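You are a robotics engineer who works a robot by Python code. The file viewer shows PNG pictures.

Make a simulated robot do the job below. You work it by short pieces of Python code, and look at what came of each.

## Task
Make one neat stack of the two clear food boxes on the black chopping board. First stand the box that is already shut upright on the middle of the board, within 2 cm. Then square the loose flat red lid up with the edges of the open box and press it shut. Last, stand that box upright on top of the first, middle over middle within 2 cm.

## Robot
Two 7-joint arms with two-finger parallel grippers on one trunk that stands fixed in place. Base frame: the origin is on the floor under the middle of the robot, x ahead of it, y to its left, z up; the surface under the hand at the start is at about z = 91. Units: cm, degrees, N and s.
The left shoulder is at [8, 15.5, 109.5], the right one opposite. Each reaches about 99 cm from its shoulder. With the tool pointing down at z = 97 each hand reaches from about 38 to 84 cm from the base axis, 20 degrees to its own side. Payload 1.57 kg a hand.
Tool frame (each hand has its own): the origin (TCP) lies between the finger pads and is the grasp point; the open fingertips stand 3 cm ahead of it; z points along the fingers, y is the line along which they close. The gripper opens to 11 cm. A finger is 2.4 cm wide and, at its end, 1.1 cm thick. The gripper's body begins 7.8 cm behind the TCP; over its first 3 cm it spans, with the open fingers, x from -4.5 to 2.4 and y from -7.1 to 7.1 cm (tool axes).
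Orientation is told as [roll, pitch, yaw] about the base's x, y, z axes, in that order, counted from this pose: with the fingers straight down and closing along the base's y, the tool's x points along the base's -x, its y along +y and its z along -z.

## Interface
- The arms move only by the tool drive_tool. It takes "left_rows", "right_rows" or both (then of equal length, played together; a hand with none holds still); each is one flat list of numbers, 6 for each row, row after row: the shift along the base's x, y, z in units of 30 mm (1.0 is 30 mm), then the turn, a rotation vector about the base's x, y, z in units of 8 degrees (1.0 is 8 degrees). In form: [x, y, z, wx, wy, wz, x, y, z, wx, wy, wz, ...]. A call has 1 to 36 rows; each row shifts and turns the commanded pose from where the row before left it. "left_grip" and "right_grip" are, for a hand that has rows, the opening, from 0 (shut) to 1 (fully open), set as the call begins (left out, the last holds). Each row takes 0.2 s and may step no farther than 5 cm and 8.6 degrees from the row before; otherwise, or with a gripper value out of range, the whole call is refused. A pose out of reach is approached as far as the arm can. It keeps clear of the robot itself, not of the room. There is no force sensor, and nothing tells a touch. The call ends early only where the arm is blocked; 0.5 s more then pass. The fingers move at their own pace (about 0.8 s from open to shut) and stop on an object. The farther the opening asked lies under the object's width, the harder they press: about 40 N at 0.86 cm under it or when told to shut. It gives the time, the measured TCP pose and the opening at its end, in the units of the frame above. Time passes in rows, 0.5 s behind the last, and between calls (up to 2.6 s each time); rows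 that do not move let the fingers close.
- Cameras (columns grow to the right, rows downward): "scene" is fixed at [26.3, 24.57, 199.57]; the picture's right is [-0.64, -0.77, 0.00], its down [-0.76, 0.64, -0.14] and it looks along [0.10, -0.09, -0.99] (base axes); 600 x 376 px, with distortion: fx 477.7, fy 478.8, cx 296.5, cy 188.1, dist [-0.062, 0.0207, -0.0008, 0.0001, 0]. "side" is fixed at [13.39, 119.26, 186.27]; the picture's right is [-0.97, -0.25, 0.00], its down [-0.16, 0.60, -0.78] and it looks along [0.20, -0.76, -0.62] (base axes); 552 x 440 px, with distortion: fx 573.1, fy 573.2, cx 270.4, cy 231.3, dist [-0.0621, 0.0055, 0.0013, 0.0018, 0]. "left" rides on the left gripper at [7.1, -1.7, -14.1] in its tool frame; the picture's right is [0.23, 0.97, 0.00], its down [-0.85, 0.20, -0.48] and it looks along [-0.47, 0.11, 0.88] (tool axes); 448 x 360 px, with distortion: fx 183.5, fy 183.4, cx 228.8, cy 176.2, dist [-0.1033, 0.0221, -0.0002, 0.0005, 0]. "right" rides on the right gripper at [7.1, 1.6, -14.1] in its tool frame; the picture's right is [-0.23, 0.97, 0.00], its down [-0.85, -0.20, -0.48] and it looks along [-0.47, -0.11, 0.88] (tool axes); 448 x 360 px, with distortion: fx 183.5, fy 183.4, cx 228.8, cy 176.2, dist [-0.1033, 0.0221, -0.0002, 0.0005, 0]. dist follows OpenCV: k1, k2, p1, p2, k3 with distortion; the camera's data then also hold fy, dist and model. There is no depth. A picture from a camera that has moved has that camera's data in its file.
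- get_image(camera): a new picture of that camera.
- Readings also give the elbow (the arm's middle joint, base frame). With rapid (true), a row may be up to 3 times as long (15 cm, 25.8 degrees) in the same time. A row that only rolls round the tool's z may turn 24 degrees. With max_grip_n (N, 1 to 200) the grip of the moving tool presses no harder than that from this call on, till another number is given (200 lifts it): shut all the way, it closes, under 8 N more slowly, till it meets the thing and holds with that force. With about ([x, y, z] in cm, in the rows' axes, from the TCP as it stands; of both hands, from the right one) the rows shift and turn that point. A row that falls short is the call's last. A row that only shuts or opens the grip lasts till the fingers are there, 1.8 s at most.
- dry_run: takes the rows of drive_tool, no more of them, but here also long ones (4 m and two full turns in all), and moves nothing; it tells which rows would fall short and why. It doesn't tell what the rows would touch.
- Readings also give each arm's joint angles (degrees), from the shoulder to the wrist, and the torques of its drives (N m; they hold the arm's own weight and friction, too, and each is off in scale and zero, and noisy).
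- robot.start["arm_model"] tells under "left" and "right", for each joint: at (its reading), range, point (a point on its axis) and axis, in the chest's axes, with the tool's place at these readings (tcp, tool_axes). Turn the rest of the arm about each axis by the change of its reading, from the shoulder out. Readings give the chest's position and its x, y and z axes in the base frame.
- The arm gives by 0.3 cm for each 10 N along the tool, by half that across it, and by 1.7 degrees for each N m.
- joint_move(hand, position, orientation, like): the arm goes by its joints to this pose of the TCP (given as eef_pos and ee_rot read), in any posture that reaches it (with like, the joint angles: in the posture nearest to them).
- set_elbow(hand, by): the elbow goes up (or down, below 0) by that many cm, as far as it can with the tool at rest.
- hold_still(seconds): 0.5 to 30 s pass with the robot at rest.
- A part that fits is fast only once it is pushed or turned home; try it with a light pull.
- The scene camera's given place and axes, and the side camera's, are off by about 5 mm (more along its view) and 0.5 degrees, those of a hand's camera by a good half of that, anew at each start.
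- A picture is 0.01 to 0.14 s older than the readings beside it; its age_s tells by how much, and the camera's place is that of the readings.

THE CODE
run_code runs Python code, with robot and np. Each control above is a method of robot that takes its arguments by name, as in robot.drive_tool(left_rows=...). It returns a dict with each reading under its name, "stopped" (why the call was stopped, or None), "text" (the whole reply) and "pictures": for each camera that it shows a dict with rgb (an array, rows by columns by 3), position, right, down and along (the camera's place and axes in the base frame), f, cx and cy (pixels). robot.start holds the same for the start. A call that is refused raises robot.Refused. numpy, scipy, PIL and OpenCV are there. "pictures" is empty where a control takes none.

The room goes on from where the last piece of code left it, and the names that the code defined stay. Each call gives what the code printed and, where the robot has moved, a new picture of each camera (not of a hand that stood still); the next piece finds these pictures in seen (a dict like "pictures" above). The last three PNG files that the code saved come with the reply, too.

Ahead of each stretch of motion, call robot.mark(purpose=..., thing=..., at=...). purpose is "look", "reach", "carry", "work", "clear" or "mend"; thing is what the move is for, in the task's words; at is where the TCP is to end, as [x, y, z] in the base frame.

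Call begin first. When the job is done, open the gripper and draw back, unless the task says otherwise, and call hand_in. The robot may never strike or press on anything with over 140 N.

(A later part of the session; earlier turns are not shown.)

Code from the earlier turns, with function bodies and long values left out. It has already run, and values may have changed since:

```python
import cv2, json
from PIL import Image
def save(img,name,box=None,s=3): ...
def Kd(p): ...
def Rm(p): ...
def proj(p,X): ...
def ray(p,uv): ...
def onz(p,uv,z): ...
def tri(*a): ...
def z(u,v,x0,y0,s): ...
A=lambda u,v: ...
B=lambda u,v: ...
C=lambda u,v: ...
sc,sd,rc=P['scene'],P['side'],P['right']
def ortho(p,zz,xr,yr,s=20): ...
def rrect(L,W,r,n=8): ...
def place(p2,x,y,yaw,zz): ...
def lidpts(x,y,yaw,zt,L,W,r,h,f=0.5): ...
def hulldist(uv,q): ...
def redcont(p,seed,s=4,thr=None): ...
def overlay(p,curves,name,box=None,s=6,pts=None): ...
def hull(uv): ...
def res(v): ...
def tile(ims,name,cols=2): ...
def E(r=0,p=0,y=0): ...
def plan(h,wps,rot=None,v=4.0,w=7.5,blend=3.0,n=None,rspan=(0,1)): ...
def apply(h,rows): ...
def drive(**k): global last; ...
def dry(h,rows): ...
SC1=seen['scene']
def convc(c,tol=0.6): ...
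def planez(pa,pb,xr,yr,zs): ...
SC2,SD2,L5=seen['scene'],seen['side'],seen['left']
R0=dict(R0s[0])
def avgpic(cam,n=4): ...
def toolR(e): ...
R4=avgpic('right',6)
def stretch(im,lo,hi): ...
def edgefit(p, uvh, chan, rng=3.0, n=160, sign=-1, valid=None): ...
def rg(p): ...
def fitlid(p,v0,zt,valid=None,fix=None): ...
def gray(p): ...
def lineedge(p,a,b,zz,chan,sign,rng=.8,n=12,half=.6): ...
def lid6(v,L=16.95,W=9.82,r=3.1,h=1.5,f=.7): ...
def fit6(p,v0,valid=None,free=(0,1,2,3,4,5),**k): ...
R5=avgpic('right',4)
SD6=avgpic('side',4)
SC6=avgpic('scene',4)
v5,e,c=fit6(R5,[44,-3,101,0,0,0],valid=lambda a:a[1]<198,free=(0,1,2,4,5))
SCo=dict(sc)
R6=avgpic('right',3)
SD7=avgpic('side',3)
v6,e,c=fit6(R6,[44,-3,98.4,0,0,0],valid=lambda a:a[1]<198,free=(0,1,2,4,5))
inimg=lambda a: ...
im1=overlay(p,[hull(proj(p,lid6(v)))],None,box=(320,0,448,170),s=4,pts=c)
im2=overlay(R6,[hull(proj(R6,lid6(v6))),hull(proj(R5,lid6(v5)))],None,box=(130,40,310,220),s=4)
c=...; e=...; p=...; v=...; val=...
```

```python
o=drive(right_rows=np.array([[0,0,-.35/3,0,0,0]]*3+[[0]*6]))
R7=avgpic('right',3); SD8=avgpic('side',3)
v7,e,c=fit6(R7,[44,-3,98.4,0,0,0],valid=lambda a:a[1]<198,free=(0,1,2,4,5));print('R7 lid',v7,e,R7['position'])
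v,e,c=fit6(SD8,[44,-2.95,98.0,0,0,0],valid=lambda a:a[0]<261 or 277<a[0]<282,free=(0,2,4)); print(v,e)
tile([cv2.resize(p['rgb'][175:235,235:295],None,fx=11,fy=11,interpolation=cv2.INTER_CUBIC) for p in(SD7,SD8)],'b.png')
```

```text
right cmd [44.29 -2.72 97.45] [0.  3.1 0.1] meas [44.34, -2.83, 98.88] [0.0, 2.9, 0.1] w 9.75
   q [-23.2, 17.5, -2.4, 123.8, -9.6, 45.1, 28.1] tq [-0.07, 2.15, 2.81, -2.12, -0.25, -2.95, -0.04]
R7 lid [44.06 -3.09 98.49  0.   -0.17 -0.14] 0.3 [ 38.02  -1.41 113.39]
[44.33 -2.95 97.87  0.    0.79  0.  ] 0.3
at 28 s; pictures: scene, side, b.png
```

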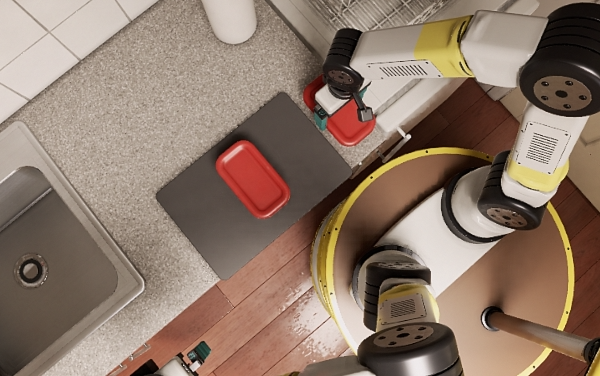

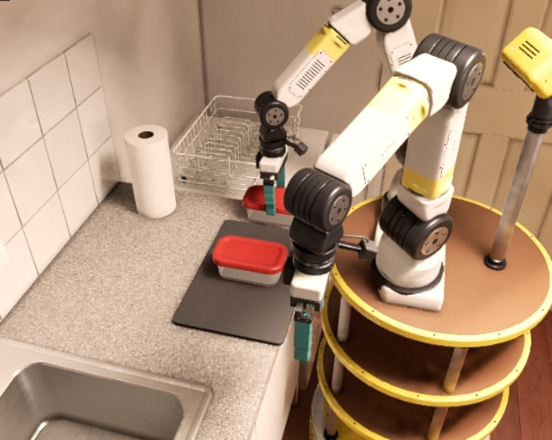

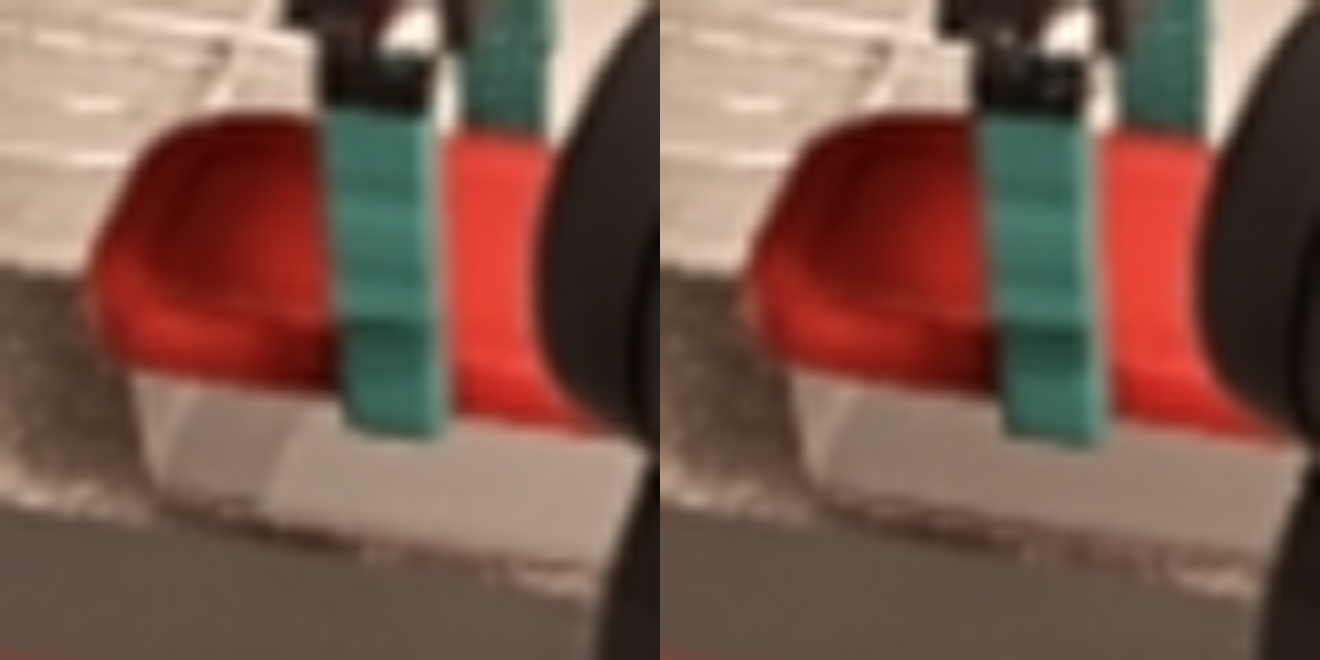

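```python
robot.mark(purpose="work",thing="light pull on the red lid to check that it is shut",at=[44.3,-3.0,101.0])
o=drive(right_rows=plan('right',[(44.29,-2.72,101.0)],v=1.0))
R8=avgpic('right',3); SD9=avgpic('side',3)
v8,e,c=fit6(R8,[44,-3,100.5,0,0,0],valid=lambda a:a[1]<198,free=(0,1,2,4,5));print('R8 lid',v8,e,R8['position'])
tile([cv2.resize(p['rgb'][170:235,235:295],None,fx=11,fy=11,interpolation=cv2.INTER_CUBIC) for p in(SD8,SD9)],'b.png')
```

```text
right cmd [ 44.29  -2.72 101.  ] [0.  3.1 0.1] meas [44.27, -2.84, 101.03] [-0.1, 3.0, 0.3] w 9.69
   q [-23.4, 15.0, -2.0, 122.7, -9.2, 48.7, 27.9] tq [-3.09, -11.63, 3.67, -8.2, 0.08, 0.32, -0.02]
R8 lid [ 44.06  -3.02 100.72   0.    -0.06  -0.04] 0.3 [ 38.02  -1.39 115.62]
at 29 s; pictures: scene, right, side, b.png
```

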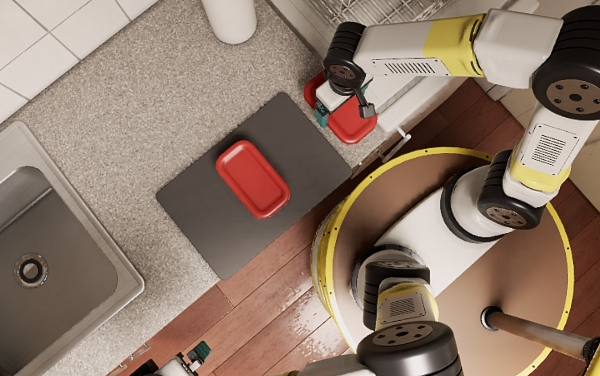

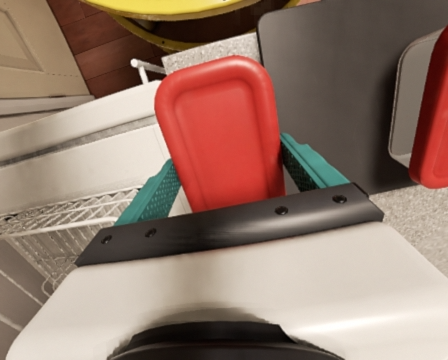

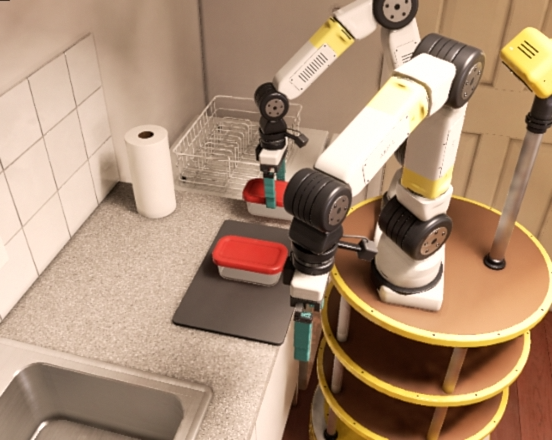

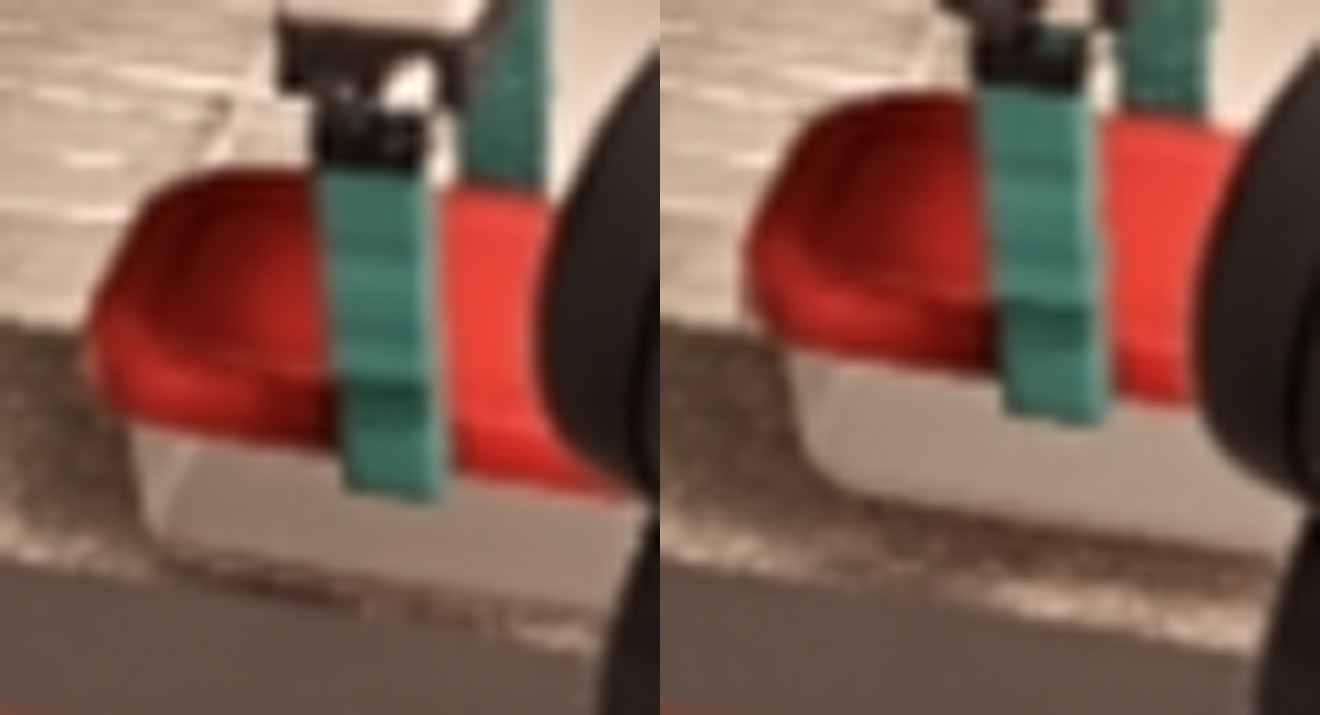

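```python
r=plan('right',[(44.25,-2.72,110.0),(44.18,22.02,110.0),(44.18,22.02,107.7)],v=3.2,blend=4)
dry('right',r)
robot.mark(purpose="carry",thing="the newly shut box on top of the first box",at=[44.2,21.8,106.5])
o=drive(right_rows=r)
R9=avgpic('right',3); SD10=avgpic('side',3); SC10=avgpic('scene',3)
v9,e,c=fit6(R9,[44,21.8,107.4,0,0,0],valid=lambda a:a[1]<198,free=(0,1,2,4,5));print('R9 lid',v9,e,R9['position'])
save(SD10['rgb'],'b.png',(200,190,310,300),10)
Image.fromarray(ortho(R9,92.5,(28,62),(0,45),22)).save('a.png')
```

```text
every row is in reach
right cmd [ 44.18  22.02 107.7 ] [0.  3.1 0.1] meas [44.08, 21.76, 107.83] [-0.1, 3.0, 0.3] w 9.69
   q [-42.5, 30.7, 6.8, 91.6, -7.9, 66.7, 52.3] tq [-3.23, -18.84, 3.88, -8.64, 0.15, 0.08, 0.01]
R9 lid [ 43.99  21.61 107.47   0.    -0.09  -0.02] 0.28 [ 37.92  23.28 122.31]
at 32 s; pictures: scene, right, side, b.png, a.png
```

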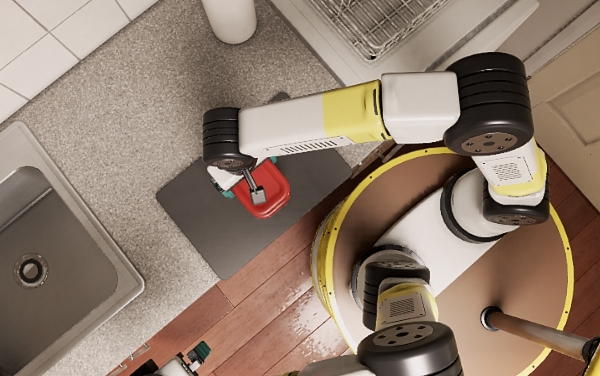

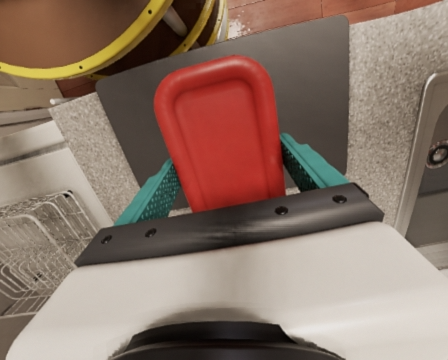

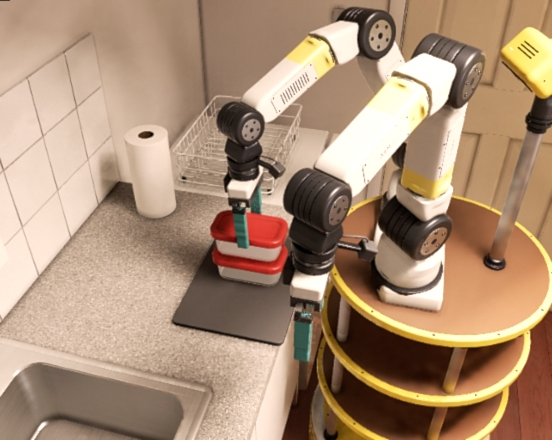

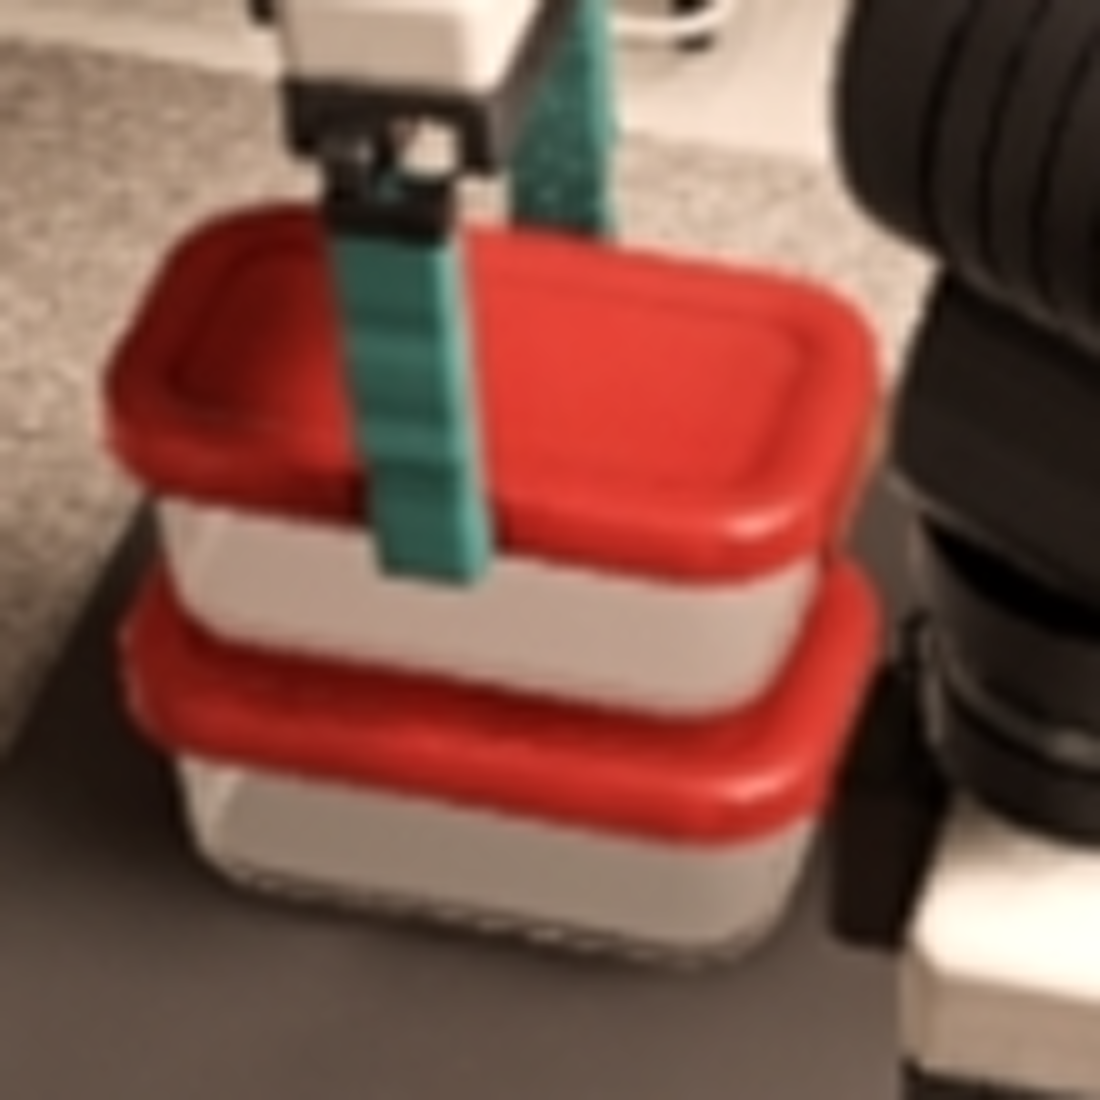

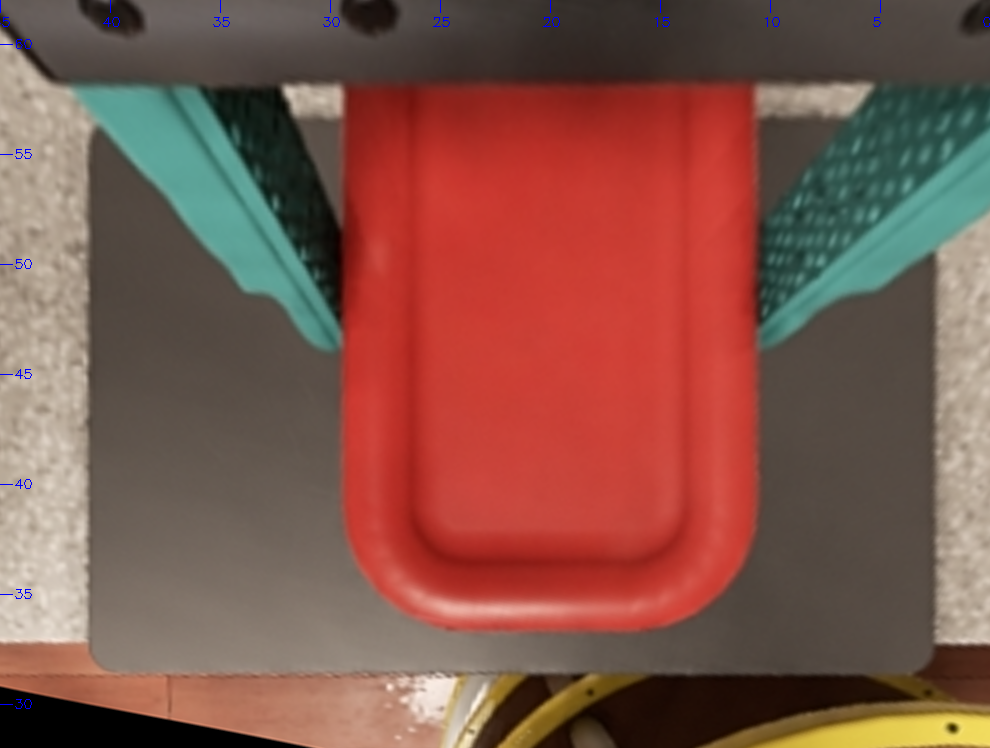

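```python
o=drive(right_rows=plan('right',[(44.2,22.07,106.25)],v=.6))
SD11=avgpic('side',3)
save(SD11['rgb'],'b.png',(200,190,310,300),10)
```

```text
right cmd [ 44.2   22.07 106.25] [0.  3.1 0.1] meas [44.15, 21.97, 106.71] [0.7, 2.9, 0.2] w 9.69
   q [-42.1, 31.2, 6.8, 92.8, -7.7, 64.6, 52.1] tq [-2.22, -13.49, 3.61, -5.46, -0.47, 0.07, -0.01]
at 33 s; pictures: scene, right, side, b.png
```

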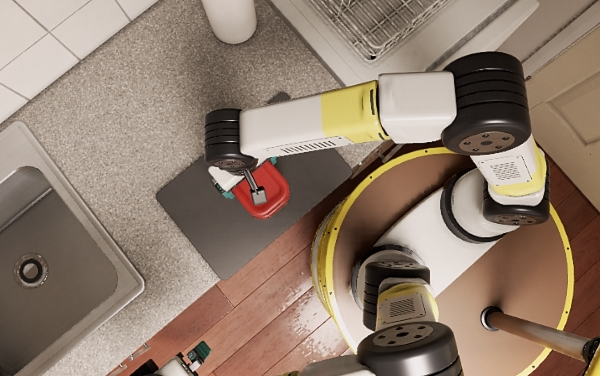

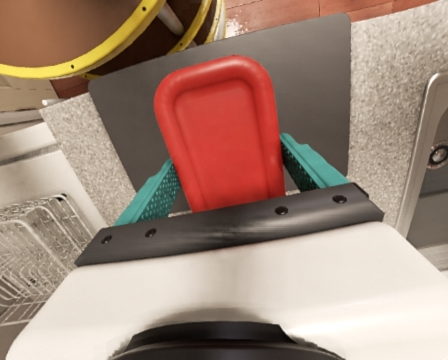

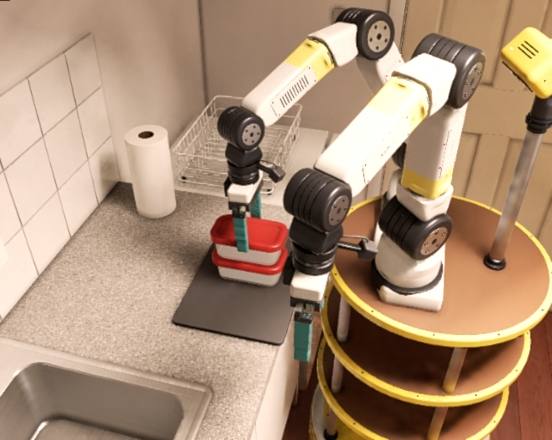

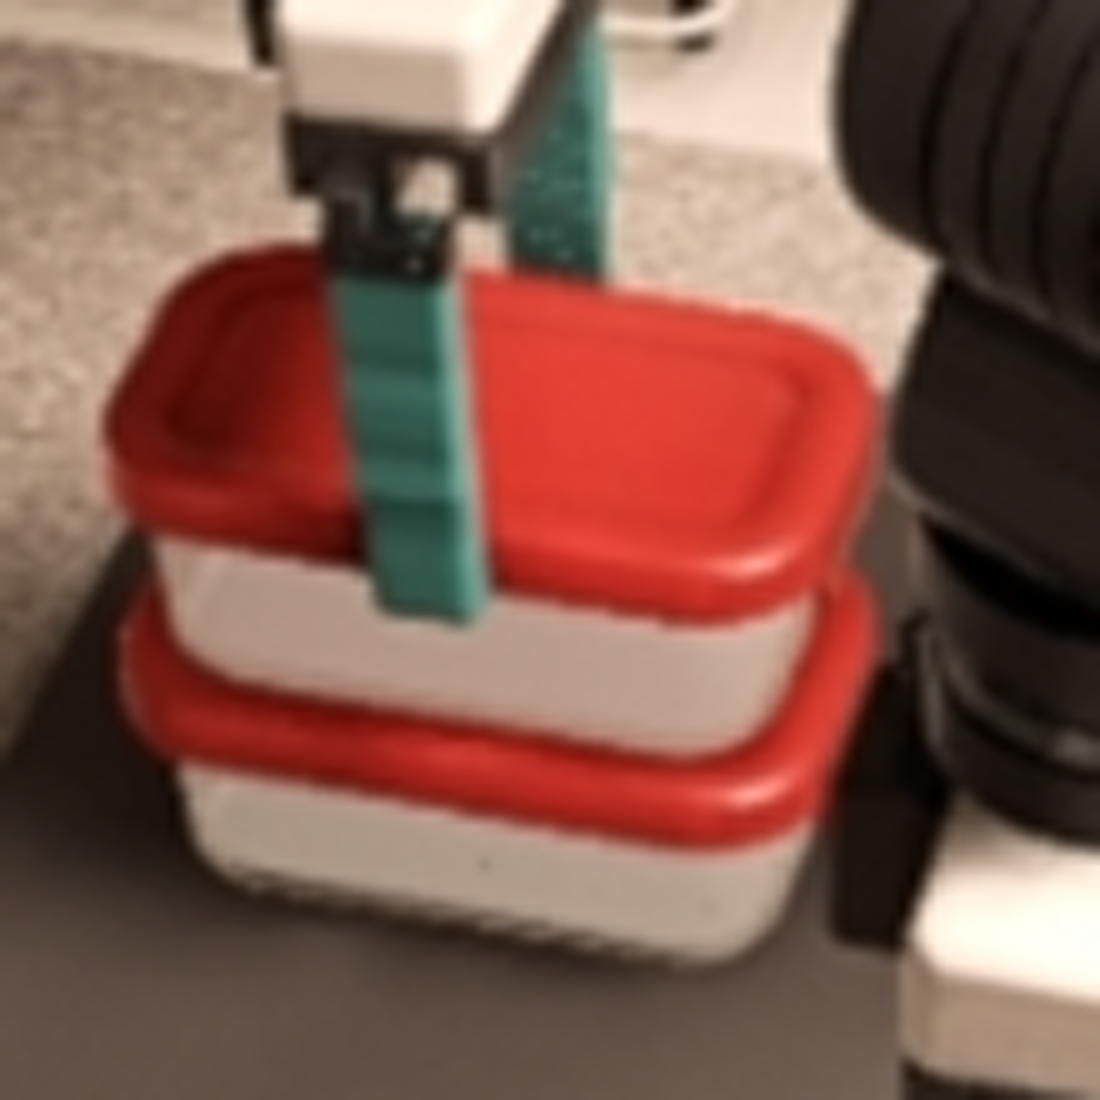

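```python
robot.mark(purpose="clear",thing="the stack of two boxes",at=[48,0,120])
o=drive(right_rows=np.array([[0,0,.18/3,0,0,0]]*2+[[0]*6]),right_grip=1.0)
o=drive(right_rows=plan('right',[(44.2,22.07,118.5),(48,0,120)],E(0,0,0),v=3.8,blend=4,rspan=(.3,1)))
RF=avgpic('right',3); SDF=avgpic('side',4); SCF=avgpic('scene',4); LF=avgpic('left',3)
save(SDF['rgb'],'a.png',(200,200,310,300),10)
save(SCF['rgb'],'b.png',(140,70,380,300),4)
save(RF['rgb'],'c.png',(230,0,448,180),5)
```

```text
right cmd [ 44.2   22.07 106.61] [0.  3.1 0.1] meas [44.34, 21.75, 106.62] [0.2, 2.9, 0.2] w 10.99
   q [-42.3, 31.3, 6.7, 92.7, -8.0, 65.0, 52.3] tq [-4.23, -17.7, 4.38, -8.14, 0.05, 0.36, 0.06]
right cmd [ 48.   0. 120.] [0. 0. 0.] meas [48.16, -0.09, 120.15] [0.0, -0.2, -0.3] w 10.99
   q [-26.6, 9.5, 0.8, 96.6, -8.5, 78.0, 29.6] tq [-3.23, -11.27, 4.47, -8.91, 0.03, 0.07, -0.01]
at 37 s; pictures: scene, right, side, a.png, b.png, c.png
```

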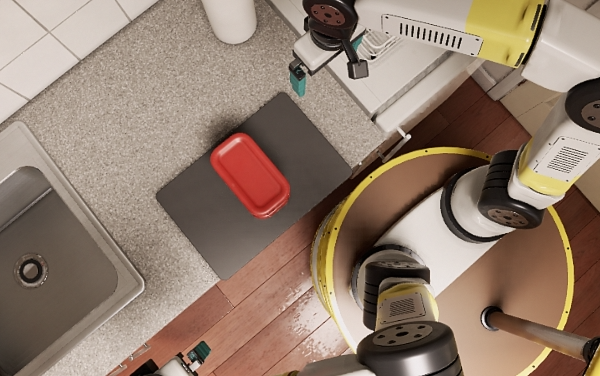

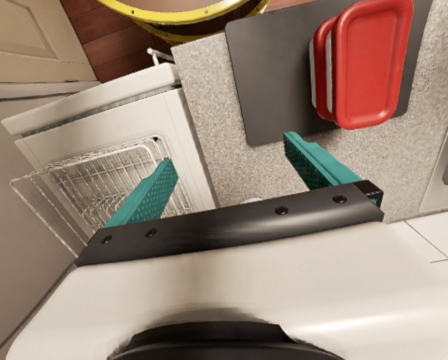

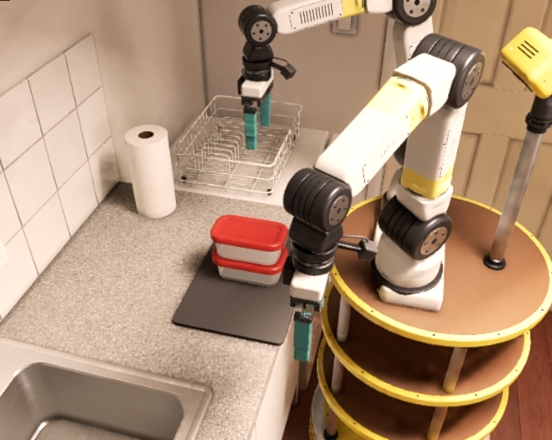

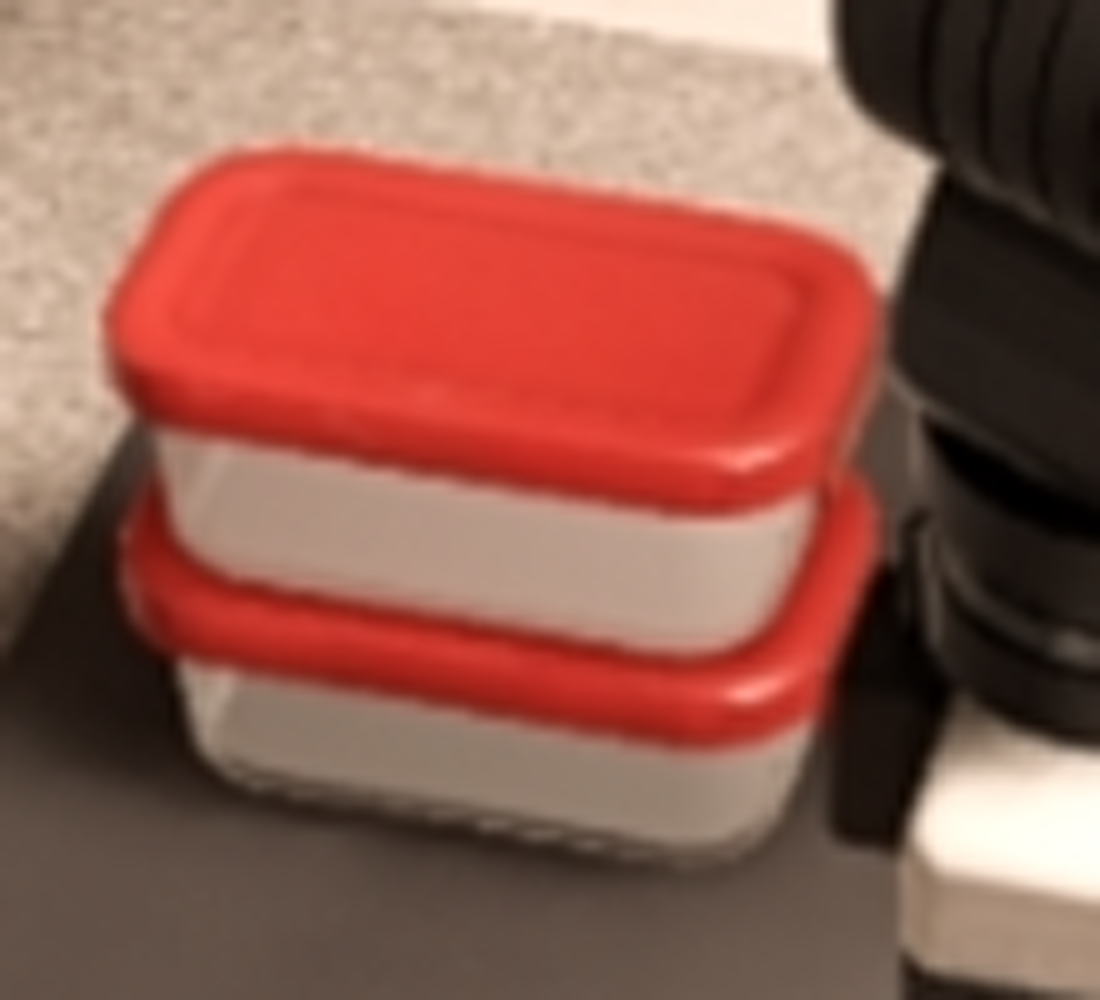

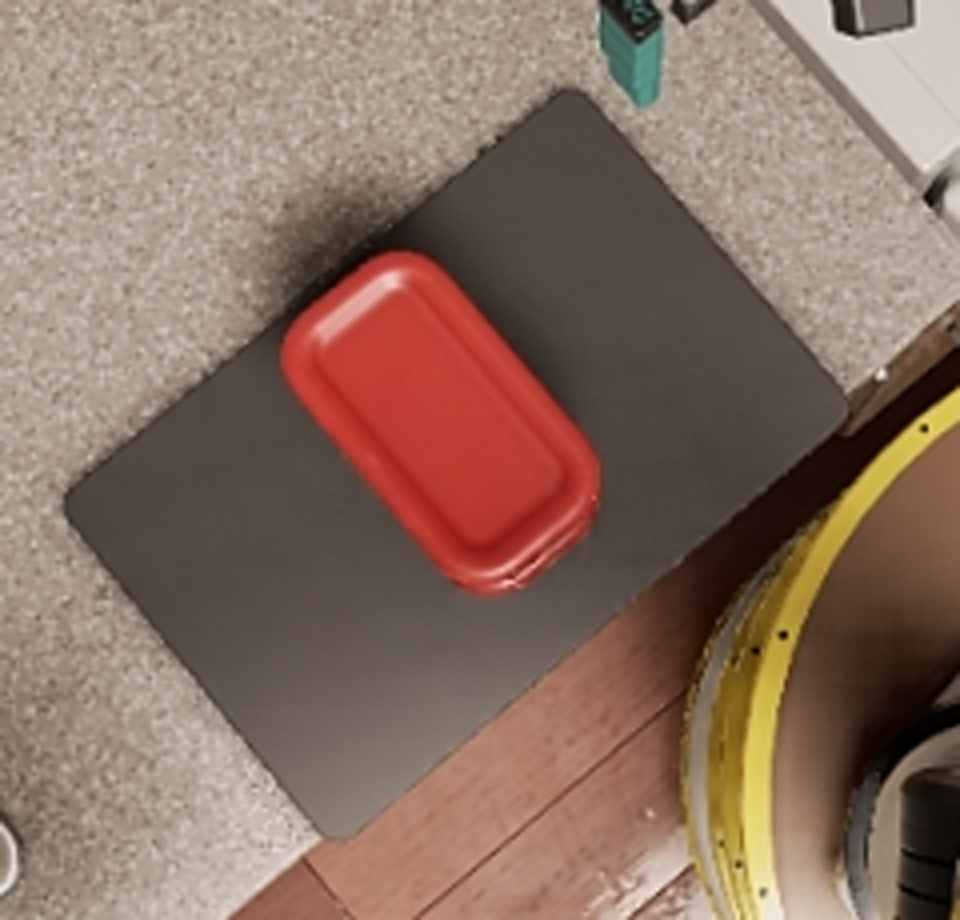

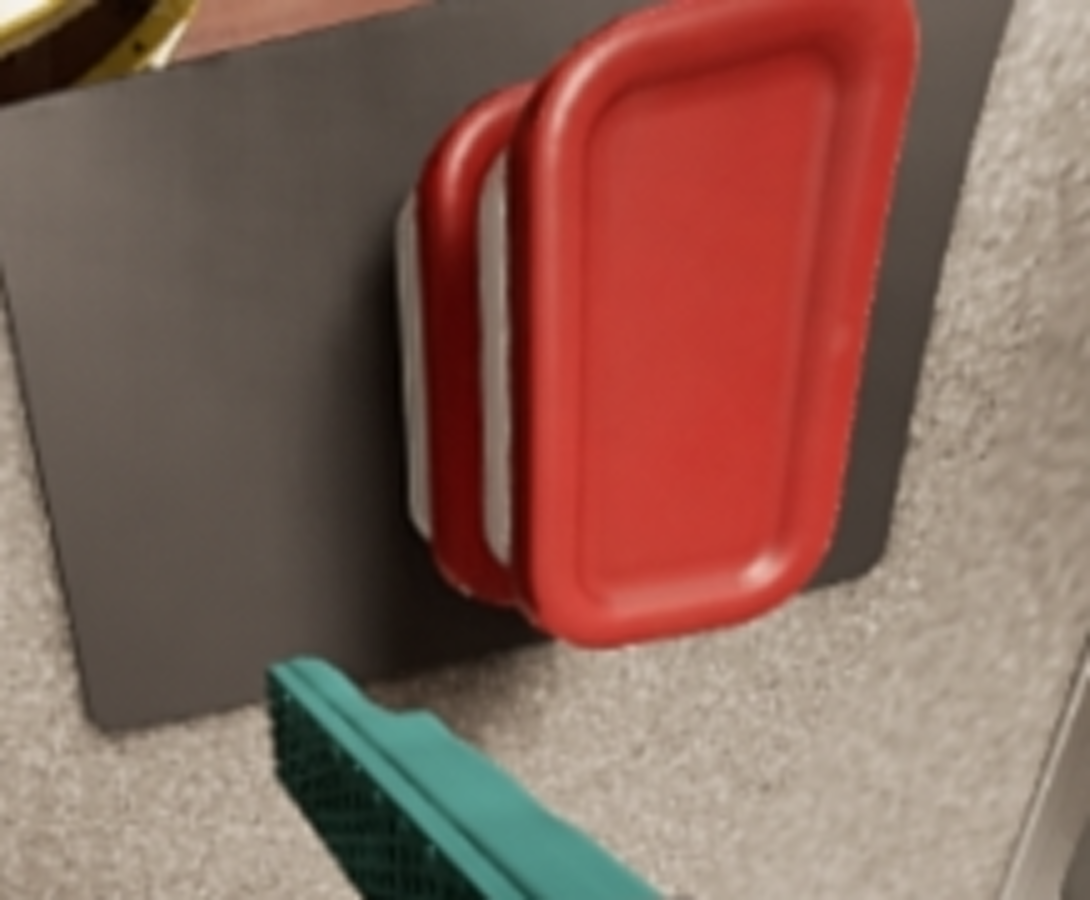

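```python
g=gray(SCF)
y0=np.median(lineedge(SCF,(34,2.6),(54,2.6),92.2,g,-1)[:,1]); y1=np.median(lineedge(SCF,(34,41.2),(54,41.2),92.2,g,1)[:,1])
x1=np.median(lineedge(SCF,(57,30),(57,39),92.2,g,-1)[:,0]); x0=np.median(lineedge(SCF,(31.9,20),(31.9,39),92.2,g,1)[:,0])
print('board middle',(x0+x1)/2,(y0+y1)/2)
print('lower (before stacking)',fit6(SC2,[44.6,21.6,99,0,0,0],free=(0,1,5))[:2])
print('upper',fit6(SCF,[44.6,21.6,105.7,0,0,0],free=(0,1,5),valid=lambda a:a[0]+a[1]<455)[:2])
print('side upper',fit6(SDF,[44.1,21.8,105.8,0,0,0],free=(0,2,4))[:2])
lowv=fit6(SD2,[44.1,21.8,99.2,0,0,0],free=(0,2,4))[0]
print('side lower then',lowv,'now',fit6(SDF,lowv,free=(0,2),valid=lambda a:a[1]>proj(SDF,lowv[:3])[0,1]+(a[0]-250)*.15+2)[:2])
```

```text
board middle 44.595 21.915000000000003
lower (before stacking) (array([44.57, 21.65, 99.  ,  0.  ,  0.  ,  0.18]), np.float64(0.29))
upper (array([ 44.65,  21.6 , 105.7 ,   0.  ,   0.  ,   0.25]), np.float64(0.14))
side upper (array([ 44.14,  21.8 , 105.76,   0.  ,   0.06,   0.  ]), np.float64(0.39))
side lower then [44.11 21.8  99.2   0.   -0.92  0.  ] now (array([44.23, 21.8 , 98.93,  0.  , -0.92,  0.  ]), np.float64(0.26))
at 37 s; pictures: none, as the robot has not moved
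```

Request:
hand_in()

```text
Handed in.
```

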